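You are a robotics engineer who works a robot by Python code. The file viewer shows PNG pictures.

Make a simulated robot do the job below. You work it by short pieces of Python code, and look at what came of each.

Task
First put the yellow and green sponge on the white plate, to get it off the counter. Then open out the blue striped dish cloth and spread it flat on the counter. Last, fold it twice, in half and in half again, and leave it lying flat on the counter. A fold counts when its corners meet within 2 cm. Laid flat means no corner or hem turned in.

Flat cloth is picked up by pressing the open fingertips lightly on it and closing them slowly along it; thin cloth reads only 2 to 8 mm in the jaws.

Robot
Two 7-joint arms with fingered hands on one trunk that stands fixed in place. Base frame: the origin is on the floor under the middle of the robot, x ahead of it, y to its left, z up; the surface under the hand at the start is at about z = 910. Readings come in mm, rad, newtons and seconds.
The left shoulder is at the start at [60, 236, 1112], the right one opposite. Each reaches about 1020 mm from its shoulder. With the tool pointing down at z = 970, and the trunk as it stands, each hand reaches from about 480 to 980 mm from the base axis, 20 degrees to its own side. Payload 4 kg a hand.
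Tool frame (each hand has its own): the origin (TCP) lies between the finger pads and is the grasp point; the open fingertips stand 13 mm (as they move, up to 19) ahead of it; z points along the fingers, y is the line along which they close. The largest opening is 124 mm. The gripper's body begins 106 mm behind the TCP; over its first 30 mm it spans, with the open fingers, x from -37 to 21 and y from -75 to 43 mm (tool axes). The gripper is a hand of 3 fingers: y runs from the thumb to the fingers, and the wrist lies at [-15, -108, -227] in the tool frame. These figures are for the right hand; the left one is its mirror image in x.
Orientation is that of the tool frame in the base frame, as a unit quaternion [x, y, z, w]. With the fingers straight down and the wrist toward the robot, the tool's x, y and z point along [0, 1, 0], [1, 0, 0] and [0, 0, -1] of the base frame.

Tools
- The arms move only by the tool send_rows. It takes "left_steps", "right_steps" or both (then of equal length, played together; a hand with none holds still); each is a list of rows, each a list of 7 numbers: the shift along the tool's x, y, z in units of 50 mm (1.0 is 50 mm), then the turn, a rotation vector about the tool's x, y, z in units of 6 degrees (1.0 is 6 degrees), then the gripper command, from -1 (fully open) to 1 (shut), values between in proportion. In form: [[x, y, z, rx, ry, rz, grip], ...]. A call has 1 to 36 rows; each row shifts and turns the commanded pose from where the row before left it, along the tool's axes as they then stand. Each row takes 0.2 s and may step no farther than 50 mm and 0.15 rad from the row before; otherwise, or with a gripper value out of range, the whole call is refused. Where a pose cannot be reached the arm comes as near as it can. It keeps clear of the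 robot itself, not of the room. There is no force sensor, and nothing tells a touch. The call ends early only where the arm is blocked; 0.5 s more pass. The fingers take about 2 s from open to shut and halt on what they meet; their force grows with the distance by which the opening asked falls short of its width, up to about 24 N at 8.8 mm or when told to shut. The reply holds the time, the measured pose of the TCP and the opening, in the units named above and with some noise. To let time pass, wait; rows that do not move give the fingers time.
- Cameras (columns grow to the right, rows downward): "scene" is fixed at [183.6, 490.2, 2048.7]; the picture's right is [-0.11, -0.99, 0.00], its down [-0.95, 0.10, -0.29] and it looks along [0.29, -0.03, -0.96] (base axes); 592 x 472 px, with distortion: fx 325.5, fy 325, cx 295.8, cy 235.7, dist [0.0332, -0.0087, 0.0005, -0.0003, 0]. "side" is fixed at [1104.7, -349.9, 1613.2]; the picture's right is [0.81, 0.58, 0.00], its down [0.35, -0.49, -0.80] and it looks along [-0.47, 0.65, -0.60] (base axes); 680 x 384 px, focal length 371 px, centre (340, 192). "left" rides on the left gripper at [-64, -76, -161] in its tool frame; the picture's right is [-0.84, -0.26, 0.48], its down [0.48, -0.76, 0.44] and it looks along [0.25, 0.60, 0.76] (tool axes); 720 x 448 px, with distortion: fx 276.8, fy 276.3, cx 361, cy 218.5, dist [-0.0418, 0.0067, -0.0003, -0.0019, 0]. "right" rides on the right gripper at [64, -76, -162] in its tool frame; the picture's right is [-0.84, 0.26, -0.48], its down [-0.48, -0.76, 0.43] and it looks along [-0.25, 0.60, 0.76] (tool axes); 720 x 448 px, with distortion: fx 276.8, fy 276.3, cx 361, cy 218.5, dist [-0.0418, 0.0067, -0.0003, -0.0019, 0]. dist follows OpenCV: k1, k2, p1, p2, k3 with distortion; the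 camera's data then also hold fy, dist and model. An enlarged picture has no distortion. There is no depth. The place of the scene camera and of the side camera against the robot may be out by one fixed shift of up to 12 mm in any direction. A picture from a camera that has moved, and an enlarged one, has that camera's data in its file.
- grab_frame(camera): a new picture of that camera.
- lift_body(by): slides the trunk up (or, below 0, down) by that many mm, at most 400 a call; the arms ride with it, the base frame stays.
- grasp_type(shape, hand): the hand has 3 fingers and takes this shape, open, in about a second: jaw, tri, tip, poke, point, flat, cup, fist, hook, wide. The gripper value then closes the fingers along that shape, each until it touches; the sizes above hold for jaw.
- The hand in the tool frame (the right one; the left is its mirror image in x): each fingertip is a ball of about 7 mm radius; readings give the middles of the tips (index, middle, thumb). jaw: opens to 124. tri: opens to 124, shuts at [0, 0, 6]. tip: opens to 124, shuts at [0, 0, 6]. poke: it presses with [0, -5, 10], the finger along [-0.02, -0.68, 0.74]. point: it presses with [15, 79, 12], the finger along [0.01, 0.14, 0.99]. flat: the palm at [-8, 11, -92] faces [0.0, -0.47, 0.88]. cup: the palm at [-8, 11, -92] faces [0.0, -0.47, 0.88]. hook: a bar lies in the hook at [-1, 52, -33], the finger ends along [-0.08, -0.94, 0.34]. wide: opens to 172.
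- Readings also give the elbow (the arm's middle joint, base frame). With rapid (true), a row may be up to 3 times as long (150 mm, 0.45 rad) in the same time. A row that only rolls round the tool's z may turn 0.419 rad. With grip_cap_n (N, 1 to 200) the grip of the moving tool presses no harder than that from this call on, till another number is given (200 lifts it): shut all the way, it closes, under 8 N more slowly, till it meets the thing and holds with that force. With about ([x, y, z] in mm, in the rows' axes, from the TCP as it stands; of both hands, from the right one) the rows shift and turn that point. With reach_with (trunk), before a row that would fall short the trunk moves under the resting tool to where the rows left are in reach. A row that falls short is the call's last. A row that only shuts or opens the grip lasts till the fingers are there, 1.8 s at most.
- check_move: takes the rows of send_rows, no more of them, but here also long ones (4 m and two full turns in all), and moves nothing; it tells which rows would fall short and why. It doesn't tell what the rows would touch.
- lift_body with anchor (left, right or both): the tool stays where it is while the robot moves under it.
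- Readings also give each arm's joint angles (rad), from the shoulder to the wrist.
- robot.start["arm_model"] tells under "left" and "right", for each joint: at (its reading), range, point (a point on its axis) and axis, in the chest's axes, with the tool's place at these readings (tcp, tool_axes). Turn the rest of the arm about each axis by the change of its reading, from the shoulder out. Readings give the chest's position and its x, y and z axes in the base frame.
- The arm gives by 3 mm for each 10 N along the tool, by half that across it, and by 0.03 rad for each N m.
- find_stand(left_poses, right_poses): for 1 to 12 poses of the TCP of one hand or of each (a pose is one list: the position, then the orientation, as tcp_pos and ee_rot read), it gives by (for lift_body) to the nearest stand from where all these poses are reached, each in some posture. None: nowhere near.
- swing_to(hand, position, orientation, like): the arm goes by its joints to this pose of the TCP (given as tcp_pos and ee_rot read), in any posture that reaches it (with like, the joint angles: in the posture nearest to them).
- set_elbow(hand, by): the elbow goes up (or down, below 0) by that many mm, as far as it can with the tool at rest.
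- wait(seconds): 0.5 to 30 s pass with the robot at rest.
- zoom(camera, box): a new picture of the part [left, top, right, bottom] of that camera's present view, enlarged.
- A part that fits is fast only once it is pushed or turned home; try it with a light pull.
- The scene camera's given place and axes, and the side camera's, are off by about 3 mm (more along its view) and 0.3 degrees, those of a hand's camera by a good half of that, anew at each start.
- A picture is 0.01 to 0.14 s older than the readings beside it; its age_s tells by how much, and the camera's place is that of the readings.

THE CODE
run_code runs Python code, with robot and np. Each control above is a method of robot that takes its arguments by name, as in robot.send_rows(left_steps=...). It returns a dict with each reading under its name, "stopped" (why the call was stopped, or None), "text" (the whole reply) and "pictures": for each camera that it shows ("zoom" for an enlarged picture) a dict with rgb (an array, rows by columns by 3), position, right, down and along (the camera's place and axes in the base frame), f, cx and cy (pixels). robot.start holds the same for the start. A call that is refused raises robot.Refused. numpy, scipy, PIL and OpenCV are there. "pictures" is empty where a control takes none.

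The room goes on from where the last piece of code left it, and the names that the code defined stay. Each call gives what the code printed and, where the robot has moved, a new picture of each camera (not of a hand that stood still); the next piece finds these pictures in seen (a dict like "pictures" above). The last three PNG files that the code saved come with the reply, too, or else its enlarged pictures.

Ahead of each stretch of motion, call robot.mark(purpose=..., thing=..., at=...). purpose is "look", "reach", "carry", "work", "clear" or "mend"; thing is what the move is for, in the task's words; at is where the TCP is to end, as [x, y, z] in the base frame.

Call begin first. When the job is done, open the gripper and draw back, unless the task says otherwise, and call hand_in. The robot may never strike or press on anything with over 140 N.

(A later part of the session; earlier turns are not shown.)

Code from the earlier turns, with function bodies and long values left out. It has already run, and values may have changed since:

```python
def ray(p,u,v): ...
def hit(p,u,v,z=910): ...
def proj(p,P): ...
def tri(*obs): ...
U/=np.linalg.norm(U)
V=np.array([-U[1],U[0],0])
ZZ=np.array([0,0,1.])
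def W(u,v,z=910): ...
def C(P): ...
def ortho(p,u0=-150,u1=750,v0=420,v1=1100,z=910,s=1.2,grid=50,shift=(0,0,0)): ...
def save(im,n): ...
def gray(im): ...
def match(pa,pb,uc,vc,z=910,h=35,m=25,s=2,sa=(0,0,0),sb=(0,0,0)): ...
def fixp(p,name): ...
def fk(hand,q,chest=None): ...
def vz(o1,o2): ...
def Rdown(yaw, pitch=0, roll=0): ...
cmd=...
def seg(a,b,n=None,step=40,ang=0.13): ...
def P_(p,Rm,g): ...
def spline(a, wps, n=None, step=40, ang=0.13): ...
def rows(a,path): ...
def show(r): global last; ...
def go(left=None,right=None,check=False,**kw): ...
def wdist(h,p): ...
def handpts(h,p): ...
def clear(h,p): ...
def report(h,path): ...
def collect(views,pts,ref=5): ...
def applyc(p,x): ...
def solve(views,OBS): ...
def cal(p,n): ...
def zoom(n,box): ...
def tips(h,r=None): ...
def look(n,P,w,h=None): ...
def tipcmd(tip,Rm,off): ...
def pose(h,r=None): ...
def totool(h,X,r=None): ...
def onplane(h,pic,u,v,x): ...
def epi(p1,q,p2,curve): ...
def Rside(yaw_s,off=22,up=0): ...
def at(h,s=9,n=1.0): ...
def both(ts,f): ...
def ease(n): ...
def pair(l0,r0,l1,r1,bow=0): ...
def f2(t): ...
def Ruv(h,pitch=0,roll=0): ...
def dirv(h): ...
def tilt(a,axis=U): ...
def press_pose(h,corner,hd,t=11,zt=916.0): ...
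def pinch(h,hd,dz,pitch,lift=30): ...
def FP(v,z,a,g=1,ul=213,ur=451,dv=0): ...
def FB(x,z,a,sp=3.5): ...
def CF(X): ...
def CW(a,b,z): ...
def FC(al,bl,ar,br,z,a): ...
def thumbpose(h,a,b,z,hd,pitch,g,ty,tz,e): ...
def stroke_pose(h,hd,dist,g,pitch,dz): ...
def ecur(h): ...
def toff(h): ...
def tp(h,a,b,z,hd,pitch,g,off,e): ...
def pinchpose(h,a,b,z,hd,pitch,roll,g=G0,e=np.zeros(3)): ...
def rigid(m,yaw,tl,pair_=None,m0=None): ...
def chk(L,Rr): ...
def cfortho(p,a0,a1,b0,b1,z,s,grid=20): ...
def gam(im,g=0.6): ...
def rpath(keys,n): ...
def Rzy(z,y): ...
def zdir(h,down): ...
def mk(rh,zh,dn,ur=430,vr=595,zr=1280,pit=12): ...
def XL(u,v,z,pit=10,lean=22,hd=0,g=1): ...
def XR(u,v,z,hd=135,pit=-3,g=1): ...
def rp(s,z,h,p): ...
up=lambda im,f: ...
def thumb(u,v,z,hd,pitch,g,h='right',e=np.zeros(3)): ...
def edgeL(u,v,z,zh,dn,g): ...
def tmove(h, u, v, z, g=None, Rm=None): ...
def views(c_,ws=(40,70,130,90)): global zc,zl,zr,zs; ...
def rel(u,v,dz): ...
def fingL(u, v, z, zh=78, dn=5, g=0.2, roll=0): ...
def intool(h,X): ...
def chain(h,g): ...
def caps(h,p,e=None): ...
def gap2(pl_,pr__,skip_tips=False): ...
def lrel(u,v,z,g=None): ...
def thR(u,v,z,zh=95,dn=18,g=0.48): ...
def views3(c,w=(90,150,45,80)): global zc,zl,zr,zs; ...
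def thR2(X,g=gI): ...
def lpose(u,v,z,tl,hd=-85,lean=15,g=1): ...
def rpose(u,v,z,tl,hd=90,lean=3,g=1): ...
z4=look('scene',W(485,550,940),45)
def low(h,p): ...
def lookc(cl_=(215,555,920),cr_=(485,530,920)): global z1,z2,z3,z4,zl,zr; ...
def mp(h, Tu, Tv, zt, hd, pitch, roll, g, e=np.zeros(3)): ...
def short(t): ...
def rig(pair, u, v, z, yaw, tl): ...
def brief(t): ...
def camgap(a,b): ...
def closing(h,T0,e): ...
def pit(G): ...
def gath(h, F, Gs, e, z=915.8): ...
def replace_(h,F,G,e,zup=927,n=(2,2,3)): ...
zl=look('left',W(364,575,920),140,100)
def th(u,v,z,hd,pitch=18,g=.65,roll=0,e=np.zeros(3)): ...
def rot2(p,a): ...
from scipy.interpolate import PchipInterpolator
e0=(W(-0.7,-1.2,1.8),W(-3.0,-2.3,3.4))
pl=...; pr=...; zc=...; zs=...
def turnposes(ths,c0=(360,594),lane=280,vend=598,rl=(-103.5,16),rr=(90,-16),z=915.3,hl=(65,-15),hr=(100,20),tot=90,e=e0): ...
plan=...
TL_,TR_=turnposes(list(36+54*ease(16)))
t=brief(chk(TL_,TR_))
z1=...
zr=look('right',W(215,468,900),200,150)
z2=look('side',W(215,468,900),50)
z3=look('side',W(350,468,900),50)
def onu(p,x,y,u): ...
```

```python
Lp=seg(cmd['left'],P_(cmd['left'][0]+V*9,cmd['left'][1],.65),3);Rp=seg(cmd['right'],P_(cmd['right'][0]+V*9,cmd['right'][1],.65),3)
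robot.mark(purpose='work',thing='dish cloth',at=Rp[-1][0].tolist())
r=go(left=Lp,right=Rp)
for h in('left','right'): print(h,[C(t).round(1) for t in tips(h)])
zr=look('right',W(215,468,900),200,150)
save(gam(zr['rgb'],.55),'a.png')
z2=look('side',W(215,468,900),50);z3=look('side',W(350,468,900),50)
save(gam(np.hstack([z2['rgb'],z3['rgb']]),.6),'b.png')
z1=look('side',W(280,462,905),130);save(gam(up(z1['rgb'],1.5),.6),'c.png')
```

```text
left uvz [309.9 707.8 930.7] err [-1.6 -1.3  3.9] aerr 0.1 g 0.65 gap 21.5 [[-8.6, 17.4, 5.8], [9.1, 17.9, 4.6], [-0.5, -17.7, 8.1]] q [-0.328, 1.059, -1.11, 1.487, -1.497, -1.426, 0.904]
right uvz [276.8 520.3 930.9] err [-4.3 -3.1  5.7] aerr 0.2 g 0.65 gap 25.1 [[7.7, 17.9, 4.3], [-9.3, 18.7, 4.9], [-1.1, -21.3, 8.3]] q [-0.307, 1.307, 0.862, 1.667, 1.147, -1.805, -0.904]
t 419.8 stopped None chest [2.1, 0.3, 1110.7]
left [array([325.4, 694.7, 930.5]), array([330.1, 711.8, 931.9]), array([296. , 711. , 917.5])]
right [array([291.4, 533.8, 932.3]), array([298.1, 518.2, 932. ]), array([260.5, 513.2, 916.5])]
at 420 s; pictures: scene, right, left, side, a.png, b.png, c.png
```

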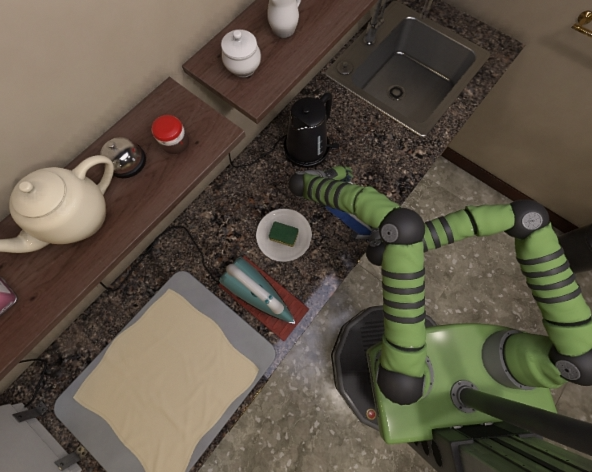

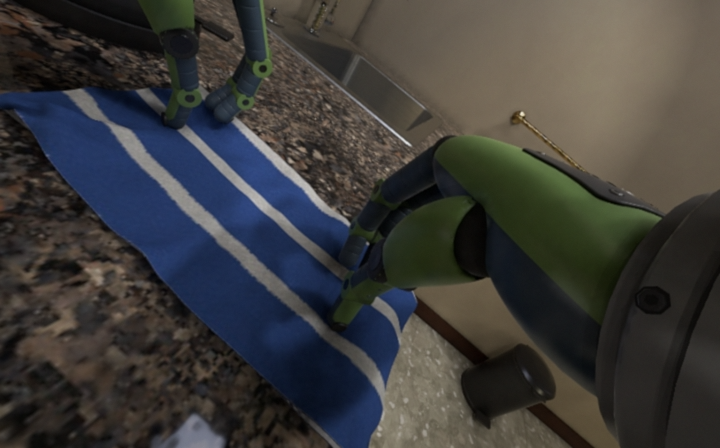

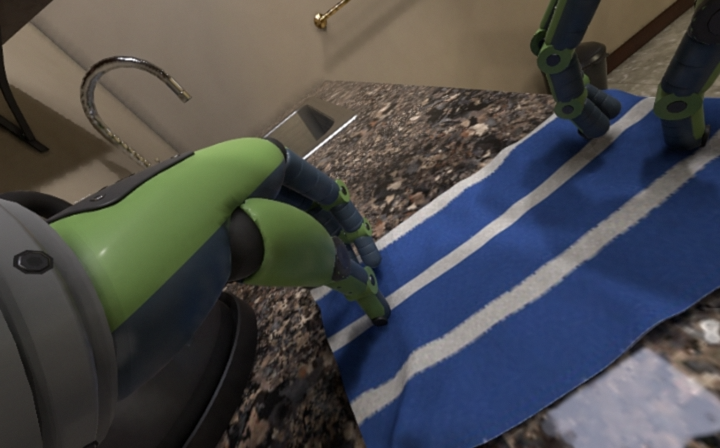

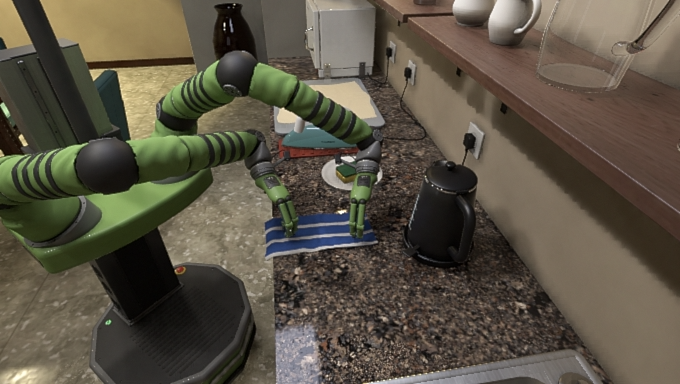

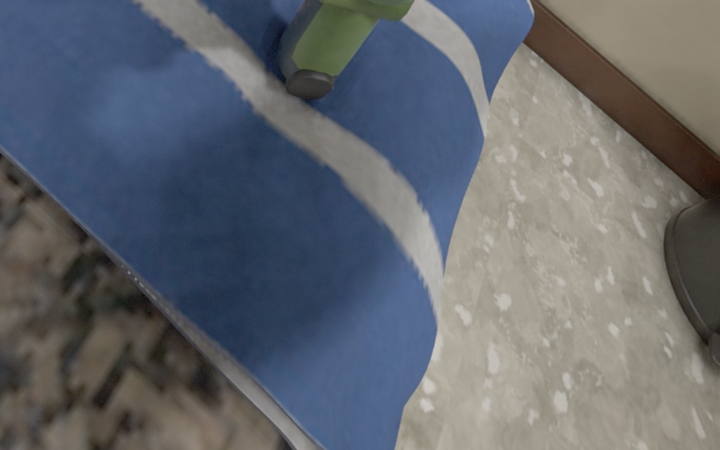

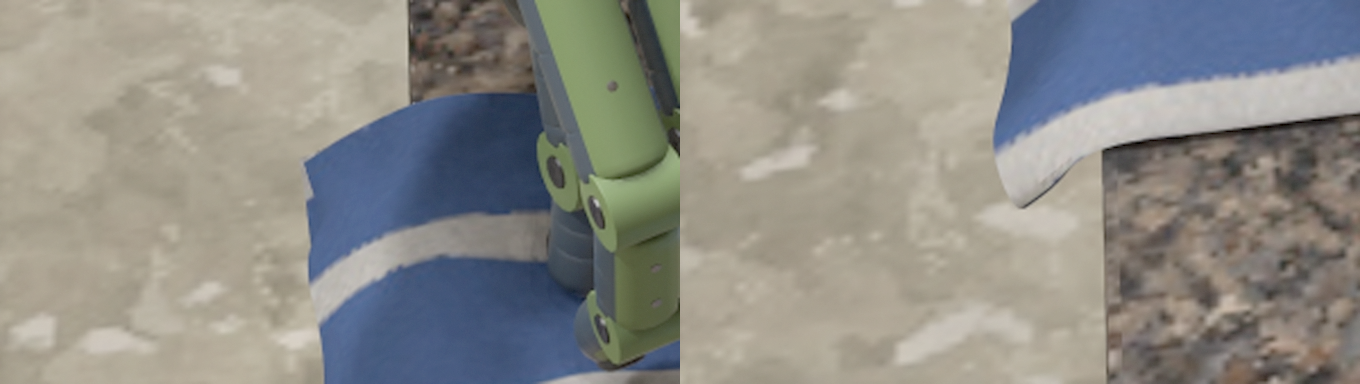

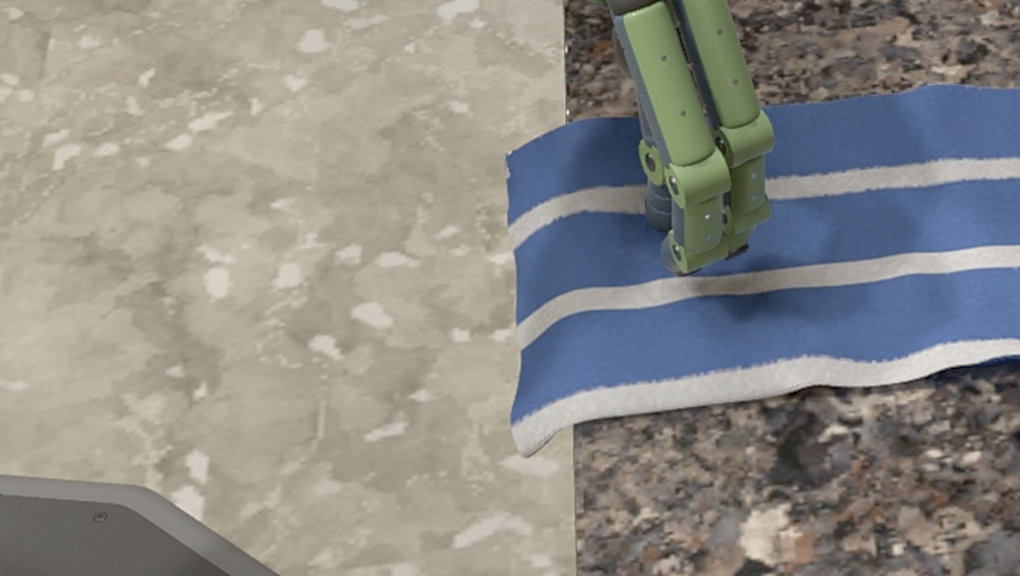

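```python
print('O',C(onu(z2,304,161,204)),'F top',C(onu(z3,995-680,150,344)),'F low',C(onu(z3,1023-680,207,351)),'stripe',C(onu(z1,511/1.5,237/1.5,248)),C(onu(z1,518/1.5,338/1.5,294)))
def Lf(u,v,z,t,g,hd=-88,lean=3,e=np.zeros(3)):
    Rm=lpose(0,0,0,t,hd,lean)[1];G=(1-g)*62
    return P_(W(u,v,z)-Rm@np.array([0.5,G/2+6.7,4.7])-e,Rm,g)
def Rt(u,v,z,t,g,hd=90,lean=3,e=np.zeros(3)):
    Rm=rpose(0,0,0,t,hd,lean)[1];G=(1-g)*62
    return P_(W(u,v,z)-Rm@np.array([-0.3,-(G/2+7.7),7.6])-e,Rm,g)
def cclear(h,p,e=None):
    A,ra=caps(h,p,e);dv=np.maximum(482-A@V,0);dz=np.maximum(A[:,2]-910,0)
    return float((np.hypot(dv,dz)-ra).min())
lu=P_(cmd['left'][0]+ZZ*35,cmd['left'][1],.6);ru=P_(cmd['right'][0]+ZZ*35,cmd['right'][1],.6)
for tL,hdL,ln in[(45,-88,3),(50,-88,3),(55,-88,3),(50,-88,-5),(50,-78,3),(55,-78,0)]:
  for tR in (90,):
    LP=[lu,lpose(260,590,975,25,-55,3,.4),Lf(224,442,915,tL,.3,hdL,ln),Lf(224,442,884,tL,.3,hdL,ln),Lf(224,471,884,tL,.3,hdL,ln),Lf(224,470,914,tL,1,hdL,ln),lpose(224,430,995,25,hdL,3),lpose(224,522,1040,-5,hdL,5),lpose(224,650,937,-30,hdL,5)]
    RP=[ru,rpose(320,470,965,50,60,3,.4),Rt(332,442,895,tR,.3),Rt(332,442,878,tR,.3),Rt(332,472,878,tR,.3),Rt(332,472,910,tR,1),rpose(332,430,995,35,88),rpose(332,522,1040,5,88),rpose(332,650,937,-18,88)]
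    print(tL,hdL,ln,tR,brief(chk(LP,RP)),[round(cclear('left',p)) for p in LP[2:6]],[round(cclear('right',p)) for p in RP[2:6]],[round(camgap(a,b)) for a,b in zip(LP,RP)])
```

```text
O [204.  458.2 902.1] F top [344.  462.  907.7] F low [351.  466.2 898.9] stripe [248.  460.7 902.3] [294.  462.8 897.6]
45 -88 3 90 OK [33, 5, 4, 4] [33, 33, 3, 3] [91, 36, 63, 61, 61, 58, 42, 46, 47]
50 -88 3 90 OK [33, 9, 4, 5] [33, 33, 3, 3] [91, 36, 62, 58, 57, 55, 42, 46, 47]
55 -88 3 90 OK [33, 12, 4, 5] [33, 33, 3, 3] [91, 36, 58, 55, 55, 52, 42, 46, 47]
50 -88 -5 90 OK [33, 9, 3, 5] [33, 33, 3, 3] [91, 36, 48, 44, 44, 41, 42, 46, 47]
50 -78 3 90 OK [33, 7, 3, 5] [33, 33, 3, 3] [91, 36, 63, 59, 59, 52, 46, 50, 50]
55 -78 0 90 OK [32, 12, 3, 5] [33, 33, 3, 3] [91, 36, 54, 51, 51, 45, 46, 50, 50]
at 420 s; pictures: scene, side
```

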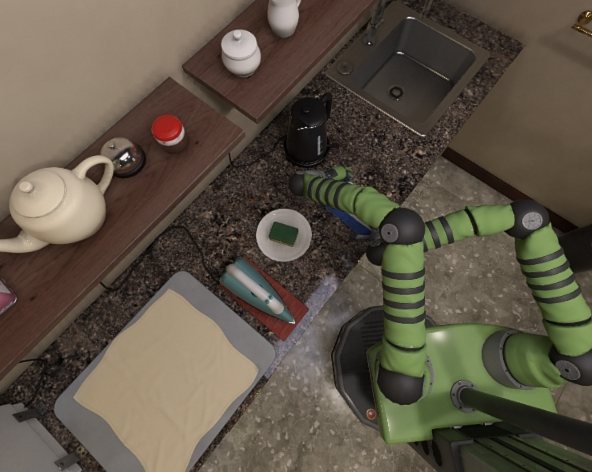

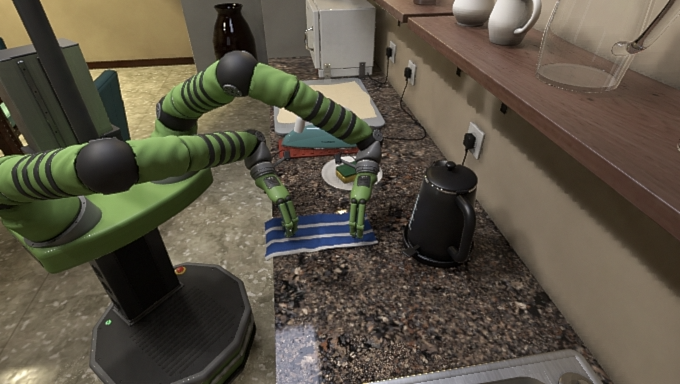

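```python
lu=P_(cmd['left'][0]+ZZ*22,cmd['left'][1],.62);ru=P_(cmd['right'][0]+ZZ*22,cmd['right'][1],.62)
TLt,TRt=52,90
Lp=spline(cmd['left'],[lu,lpose(262,610,972,20,-52,3,.45),Lf(228,470,950,44,.3,-82),Lf(224,440,912,TLt,.3),Lf(224,444,886,TLt,.3)],n=24)
Rp=spline(cmd['right'],[ru,rpose(322,480,962,42,58,3,.45),Rt(334,438,915,76,.3,86),Rt(332,444,880,TRt,.3)],n=24)
t=brief(chk(Lp,Rp));print(t,[round(camgap(a,b)) for a,b in zip(Lp,Rp)],[round(cclear('left',p)) for p in Lp],[round(cclear('right',p)) for p in Rp])
ml=np.array(rows(cmd['left'],Lp));mr=np.array(rows(cmd['right'],Rp))
print(np.linalg.norm(ml[:,3:6],axis=1).max(),np.linalg.norm(mr[:,3:6],axis=1).max(),np.linalg.norm(ml[:,:3],axis=1).max(),np.linalg.norm(mr[:,:3],axis=1).max())
report('left',Lp)
if t=='OK' and min(camgap(a,b) for a,b in zip(Lp,Rp))>10 and min(cclear('left',p) for p in Lp[1:])>8 and min(cclear('right',p) for p in Rp[1:])>8:
    robot.mark(purpose='reach',thing='dish cloth',at=Rp[-1][0].tolist())
    r=go(left=Lp,right=Rp)
    for h in('left','right'): print(h,[C(t).round(1) for t in tips(h)])
    def looke(cl_=(222,465,903),cr_=(335,466,903),w=(150,150,55,55)):
        global zl,zr,z1,z2,z3,z4
        zl=look('left',W(*cl_),w[0],w[0]*.75);zr=look('right',W(*cr_),w[1],w[1]*.75)
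        z1=look('side',W(*cl_),w[2]);z2=look('side',W(*cr_),w[3])
        z3=look('scene',(W(*cl_)+W(*cr_))/2,80)
        save(gam(np.hstack([zl['rgb'],zr['rgb']]),.55),'a.png');save(gam(np.hstack([z1['rgb'],z2['rgb']]),.6),'b.png');save(gam(up(z3['rgb'],1.3),.6),'c.png')
    looke()
```

```text
OK [91, 101, 113, 119, 110, 101, 90, 79, 69, 60, 53, 49, 46, 45, 48, 54, 60, 65, 66, 68, 63, 58, 57, 56] [16, 21, 26, 30, 34, 37, 41, 44, 45, 45, 44, 42, 41, 39, 38, 36, 35, 33, 32, 34, 33, 35, 29, 12] [15, 19, 21, 23, 24, 26, 27, 27, 27, 27, 28, 28, 28, 29, 31, 33, 35, 37, 38, 37, 36, 34, 33, 31]
0.89624354515754 0.95876586698453 0.4108967027465344 0.40282351130139205
left 24 rows; wrist max 627 {'kettle': 90, 'handle': 204, 'switch': 106, 'shelf': 183}
left uvz [221.3 456.3 912.7] err [-1.  -1.5  1.5] aerr 0.4 g 0.30 gap 44.1 [[-7.6, 27.3, 5.3], [10.1, 28.6, 4.6], [-0.7, -30.2, 8.0]] q [-1.491, 1.306, -1.356, 2.344, -1.843, -0.728, 0.04]
right uvz [329.5 434.2 911.6] err [-2.6 -2.2  2.2] aerr 0.3 g 0.30 gap 42.4 [[8.0, 28.5, 5.3], [-8.0, 28.7, 5.1], [-1.4, -28.9, 7.3]] q [0.335, 1.442, 0.332, 2.032, -1.306, -1.726, -0.67]
t 426.0 stopped None chest [2.4, -1.5, 1108.6]
left [array([214.9, 443.8, 887.5]), array([232.6, 442.2, 887.9]), array([219.9, 481.2, 931.5])]
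right [array([321.2, 438.9, 940.1]), array([337.2, 439.6, 940.3]), array([330.5, 441.7, 882.7])]
at 426 s; pictures: scene, right, left, side, a.png, b.png, c.png
```

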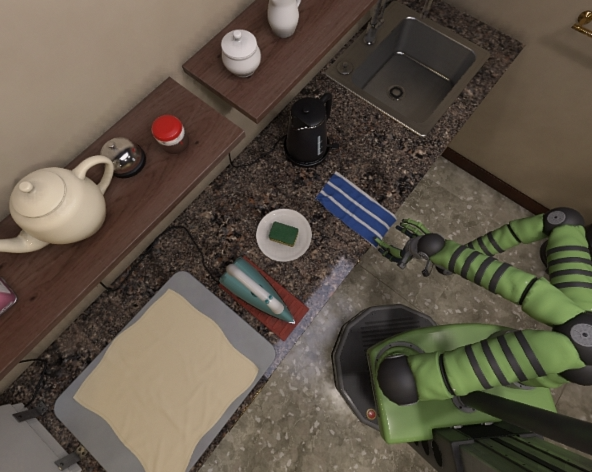

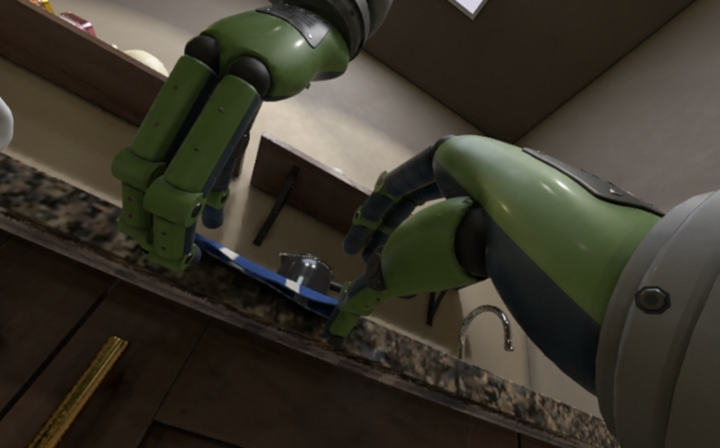

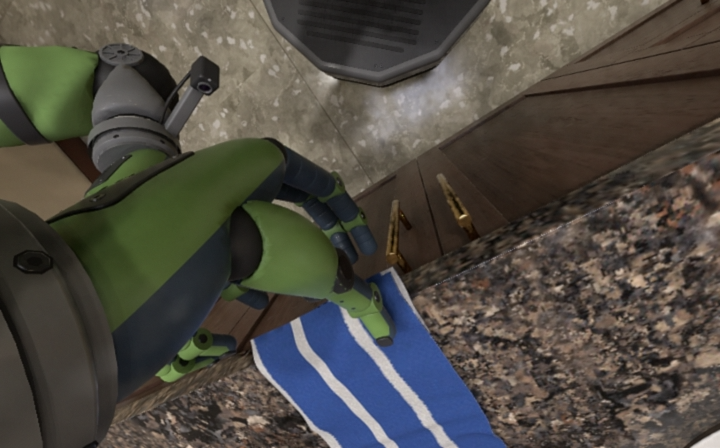

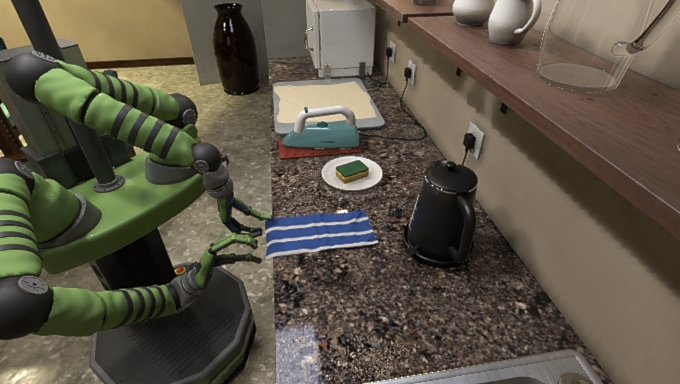

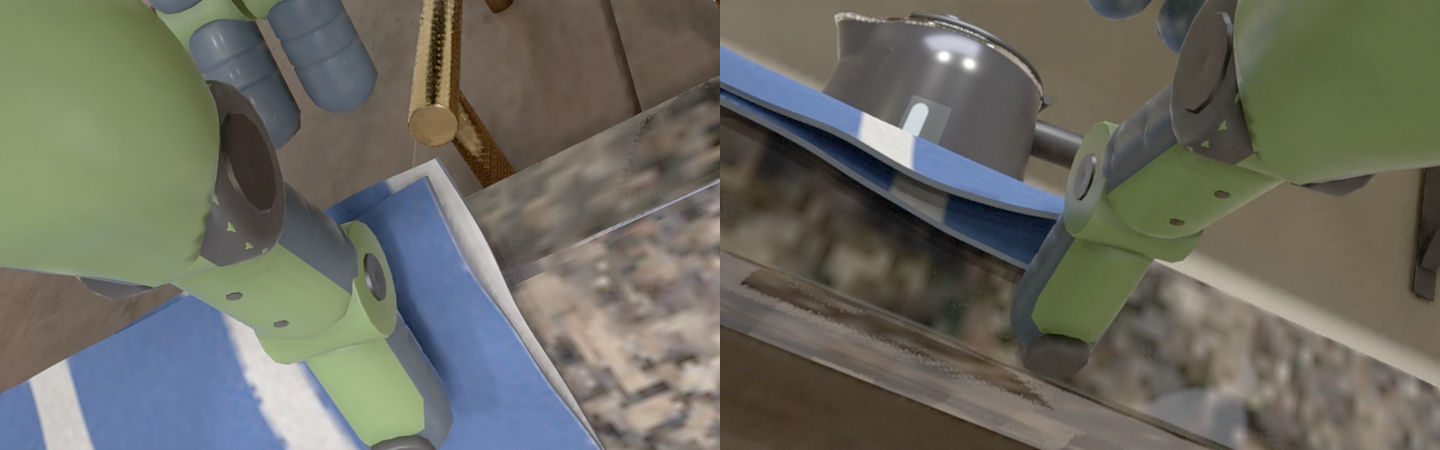

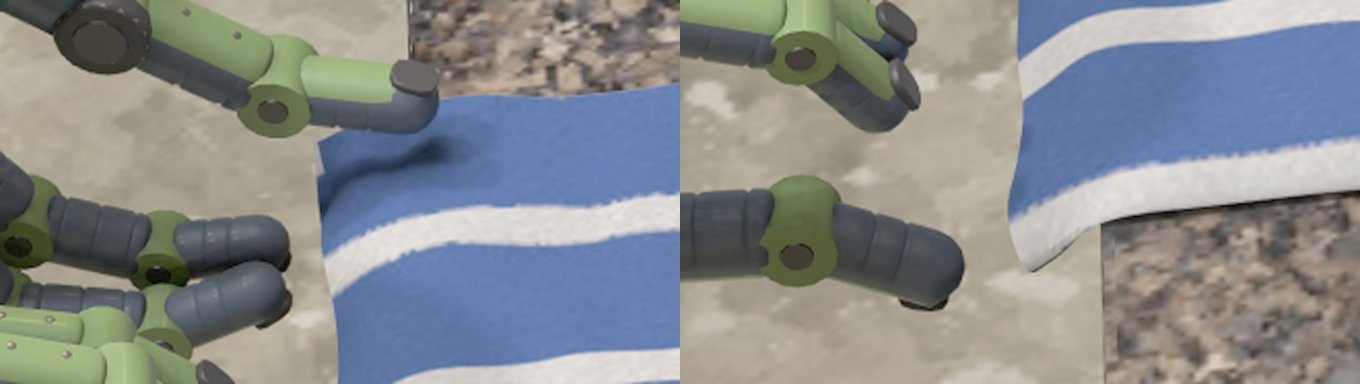

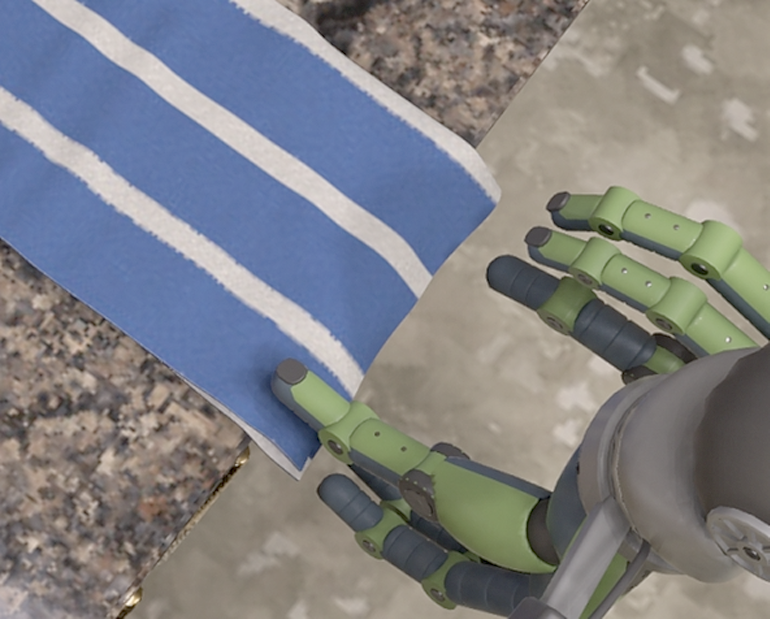

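```python
pl=cal(robot.grab_frame(camera='left')['pictures']['left'],'left')
for nm,obs in dict(T_O=[(zl,428,177),(z1,316,145),(z3,301/1.3,471/1.3)],B_O=[(zl,437,159),(z3,298/1.3,479/1.3)],F=[(z2,353,271),(z3,499/1.3,200/1.3),(pl,252,340)]).items():
    X,e=tri(*obs);print(nm,C(X),e)
def onv(p,x,y,v):
    o,d=ray(p,x,y);return o+d*(v-o@V)/(d@V)
print('lower',C(onv(zr,305,268,466)),C(onv(zr,225,233,466)),'upper',C(onv(zr,342,217,461)))
print('edge',C(hit(zl,512,284,910)),C(hit(zl,718,183,910)))
zc=look('scene',W(280,610,915),130);zs=look('side',W(280,610,915),190)
save(gam(np.hstack([ortho(zc,170,390,440,790,915,2.6,25),ortho(zs,170,390,440,790,915,2.6,25)]),.6),'a.png')
zc2=look('scene',W(280,750,915),60);zs2=look('side',W(280,750,915),70)
save(gam(up(zc2['rgb'],1.4),.6),'b.png');save(gam(up(zs2['rgb'],1.4),.6),'c.png')
```

```text
T_O [204.3 459.1 906.9] [1.4, 0.7, 1.6]
B_O [200.  456.8 909.8] [0.7, 0.7]
F [347.3 464.4 897.8] [2.8, 4.3, 2.8]
lower [327.1 466.  891.3] [310.8 466.  891.4] upper [329.4 461.  900.9]
edge [202.3 484.  910. ] [163.9 482.3 910. ]
at 426 s; pictures: a.png, b.png, c.png
```

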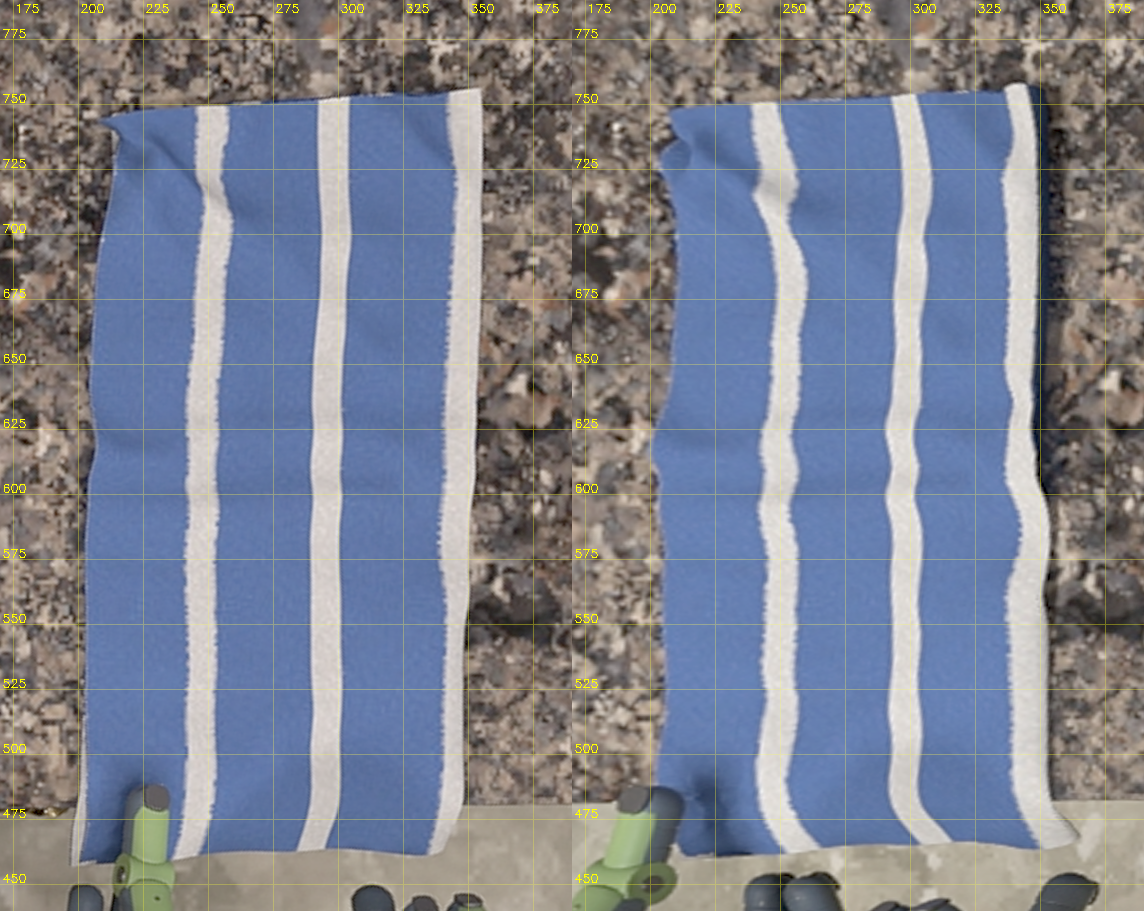

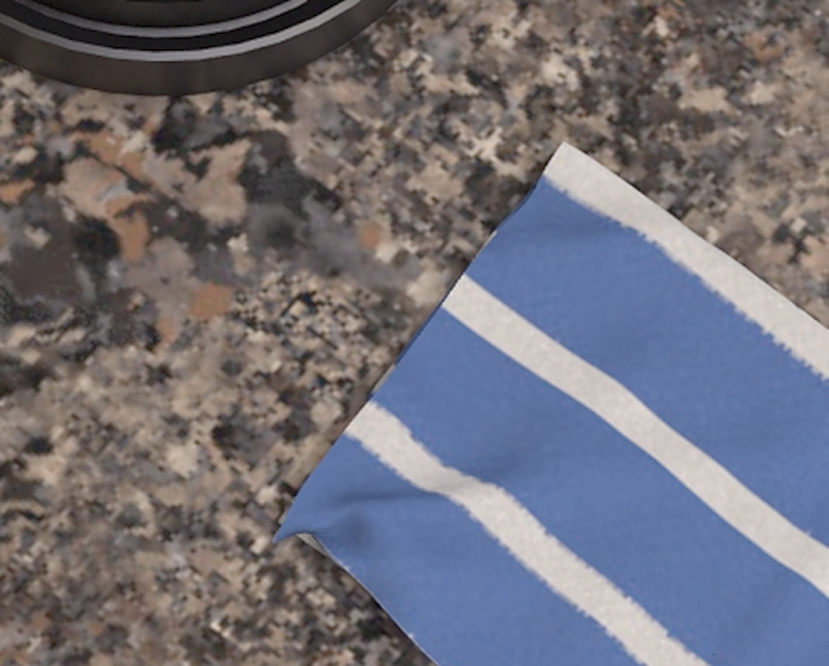

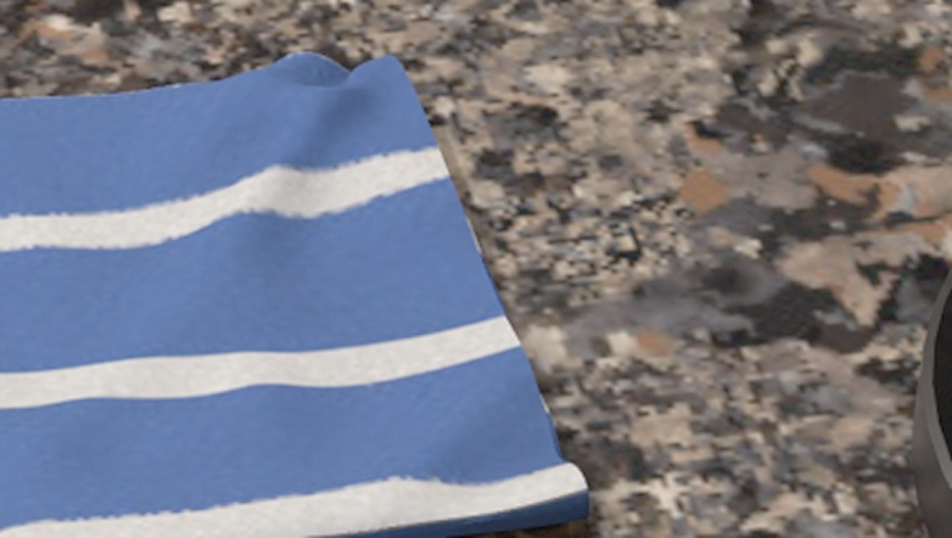

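```python
eL=W(-1.0,-1.3,1.6);eR=W(-2.2,-2.2,2.3)
Lp=spline(cmd['left'],[Lf(223,456,885,TLt,.3,e=eL),Lf(223,471.5,885,TLt,.3,e=eL)],n=5)
Rp=spline(cmd['right'],[Rt(329,455,875.5,TRt,.3,e=eR),Rt(329,471.5,875.5,TRt,.3,e=eR)],n=5)
Lp+=spline(Lp[-1],[Lf(223,471,899,TLt,.35,e=eL),Lf(223,471.5,909,TLt,.45,e=eL),Lf(223,473,914,TLt,.55,e=eL)],n=8)
Rp+=spline(Rp[-1],[Rt(329,471,897,TRt,.32,e=eR),Rt(329,471,910,TRt,.38,e=eR),Rt(329,475,918,TRt,.42,e=eR),Rt(329,479,921,TRt,.45,e=eR)],n=8)
t=brief(chk(Lp,Rp));print(t,[round(cclear('left',p,eL),1) for p in Lp],[round(cclear('right',p,eR),1) for p in Rp])
if t=='OK':
    robot.mark(purpose='reach',thing='dish cloth',at=Rp[-1][0].tolist())
    r=go(left=Lp,right=Rp)
    for h in('left','right'): print(h,[C(t).round(1) for t in tips(h)])
    looke((222,470,920),(332,472,925))
```

```text
OK [12.2, 11.0, 10.9, 8.1, 3.3, 3.3, 3.3, 3.5, 3.7, 3.6, 3.4, 3.0, 2.3] [28.6, 22.5, 15.5, 8.7, 3.3, 3.5, 3.6, 3.8, 3.8, 3.8, 3.7, 4.0, 4.8]
left uvz [223.1 481.5 931. ] err [ 0.6 -1.8 -0.5] aerr 0.3 g 0.55 gap 27.3 [[-8.2, 21.2, 4.6], [9.8, 21.0, 3.9], [0.4, -17.9, 7.6]] q [-1.447, 1.279, -1.412, 2.307, -1.906, -0.754, 0.031]
right uvz [327.4 471.8 945.1] err [-3.9 -1.8  1.6] aerr 0.2 g 0.45 gap 34.7 [[7.8, 24.7, 4.8], [-9.3, 24.3, 5.4], [0.0, -24.8, 8.3]] q [0.293, 1.401, 0.41, 2.012, -1.216, -1.662, -0.644]
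t 429.2 stopped None chest [2.5, -1.5, 1108.6]
left [array([215.9, 472.2, 911. ]), array([233.8, 471.5, 912.6]), array([223.2, 498.5, 940.4])]
right [array([319.4, 476.1, 969.8]), array([336.4, 477.6, 969.4]), array([327. , 480.1, 920.3])]
at 429 s; pictures: scene, right, left, side, a.png, b.png, c.png
```

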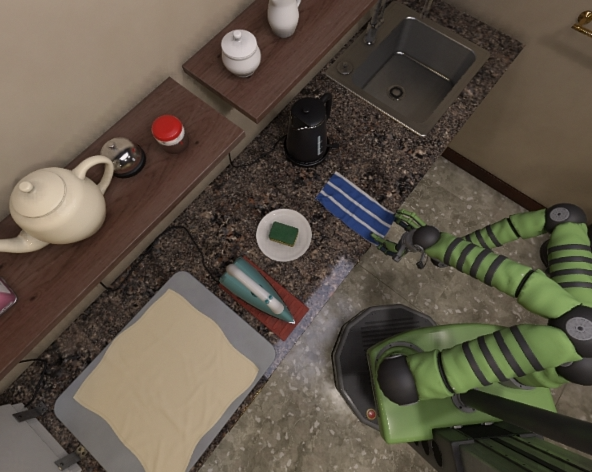

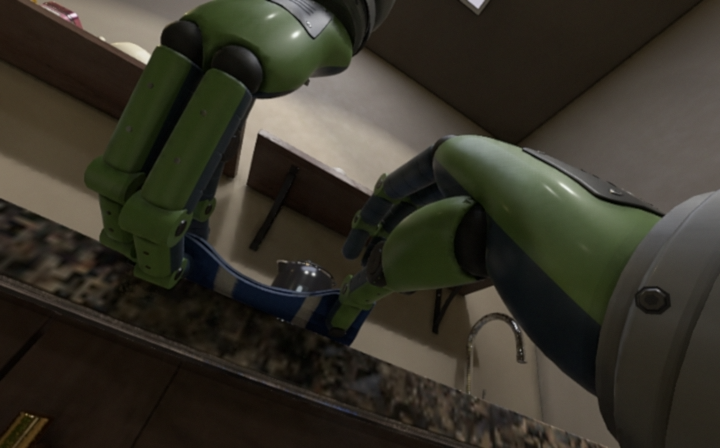

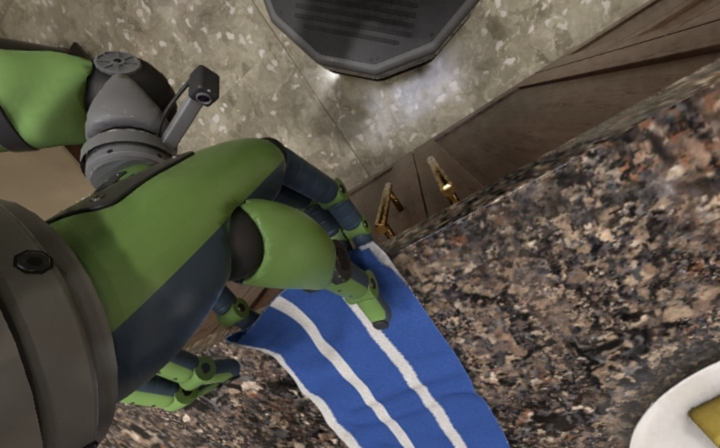

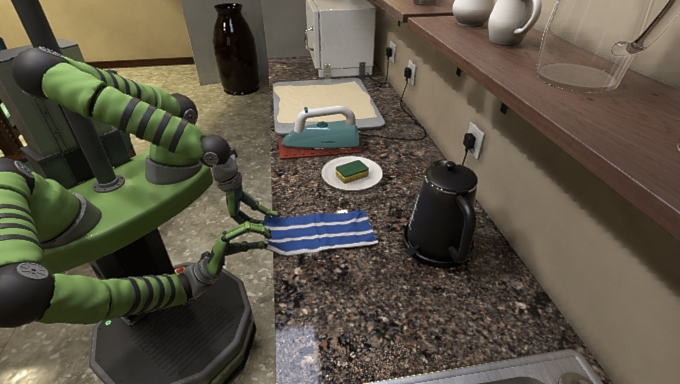

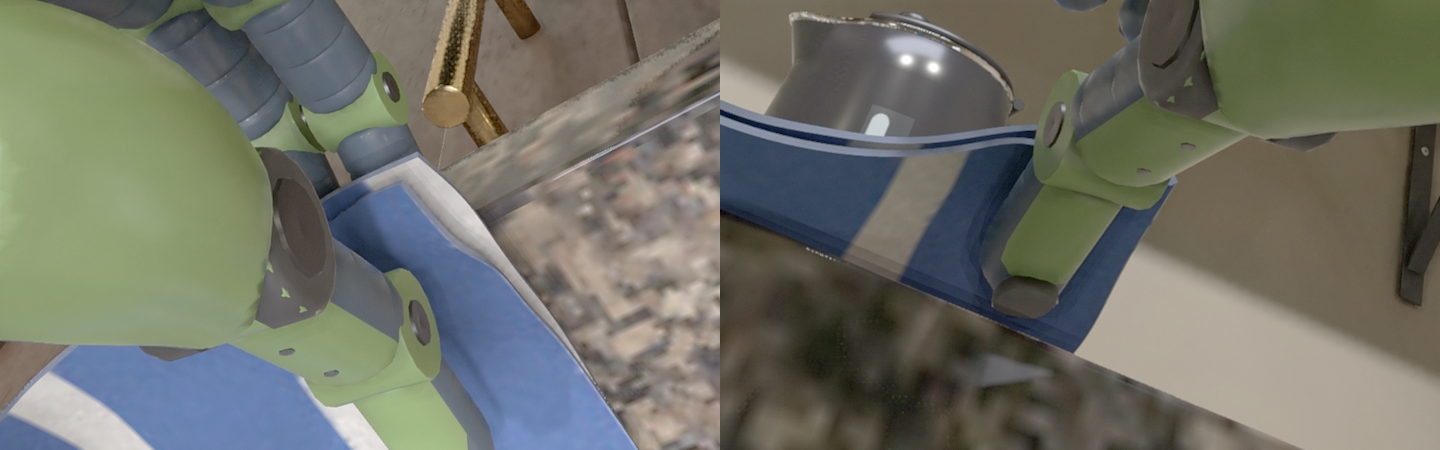

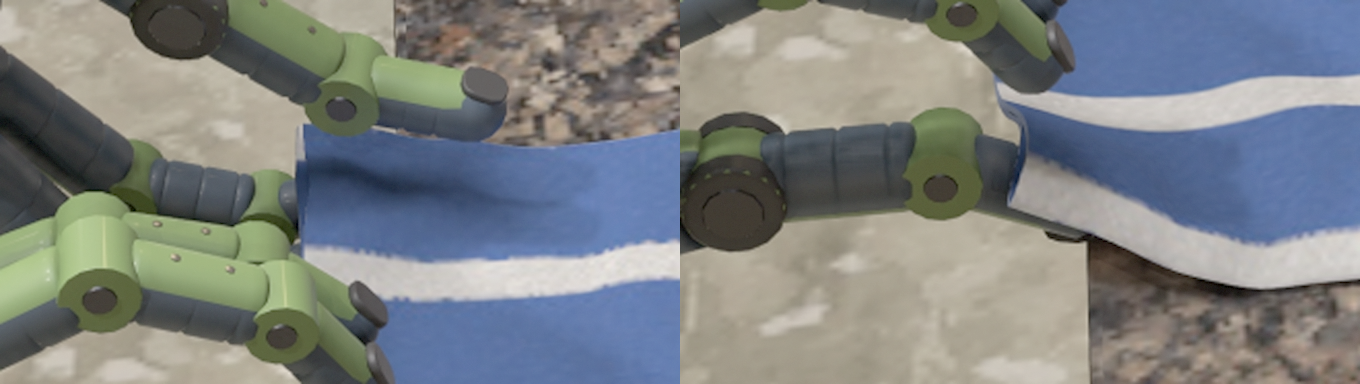

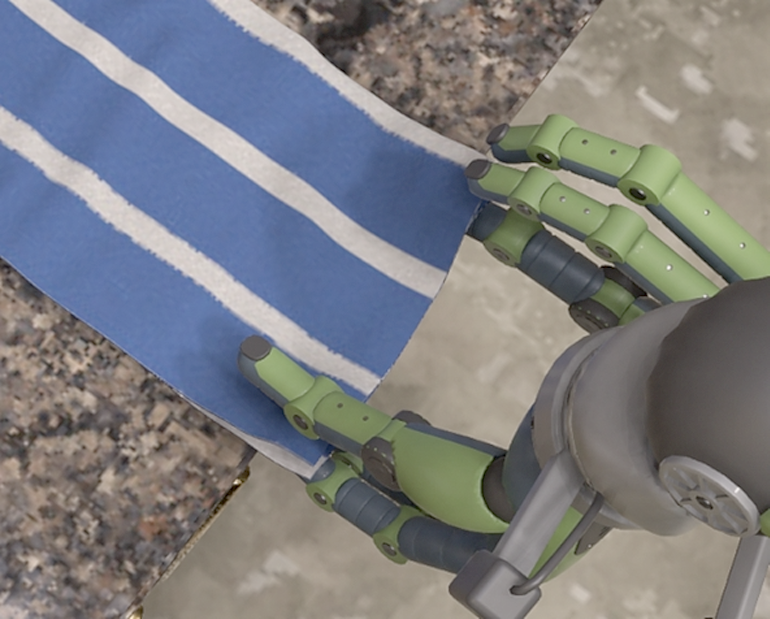

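```python
eL=W(0.2,-1.6,0);eR=W(-3.2,-1.9,1.7)
Lp=[Lf(223,473+.2*i,913+.6*i,TLt,g,e=eL) for i,g in enumerate(np.linspace(.55,.95,7)[1:])]
Rp=[Rt(328,480,921,TRt,g,e=eR) for g in np.linspace(.45,.95,7)[1:]]
for p in (Lp,Rp): p+=[P_(p[-1][0],p[-1][1],1.0)]*3
t=brief(chk(Lp,Rp));print(t,[round(cclear('left',p,eL),1) for p in Lp],[round(cclear('right',p,eR),1) for p in Rp])
if t=='OK':
    r=go(left=Lp,right=Rp)
    for h in('left','right'): print(h,[C(t).round(1) for t in tips(h)])
    looke((222,472,920),(332,474,927),(110,110,50,50))
```

```text
OK [2.0, 2.0, 2.0, 2.0, 2.1, 2.3, 2.3, 2.3, 2.3] [4.6, 4.6, 4.6, 4.6, 4.6, 4.6, 6.1, 6.1, 6.1]
left uvz [221.4 474.8 925.4] err [-0.3 -2.2  0.1] aerr 0.3 g 1.00 gap 1.5 [[-6.9, 8.3, 4.9], [9.6, 8.1, 4.5], [0.7, -4.6, 7.1]] q [-1.456, 1.283, -1.396, 2.32, -1.89, -0.742, 0.031]
right uvz [326.1 471.8 929.3] err [-5.2 -2.5  0.8] aerr 0.3 g 1.00 gap 1.2 [[8.3, 9.0, 4.1], [-9.2, 6.7, 5.2], [-0.4, -4.3, 6.9]] q [0.291, 1.435, 0.394, 1.977, -1.234, -1.669, -0.641]
t 431.9 stopped None chest [2.5, -1.4, 1108.6]
left [array([215.1, 473.7, 915.5]), array([231.5, 473.2, 916.8]), array([222.3, 483.3, 924.7])]
right [array([317.6, 475.4, 938.3]), array([335. , 477.4, 936. ]), array([326.2, 478.7, 925. ])]
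at 432 s; pictures: scene, right, left, side, a.png, b.png, c.png
```

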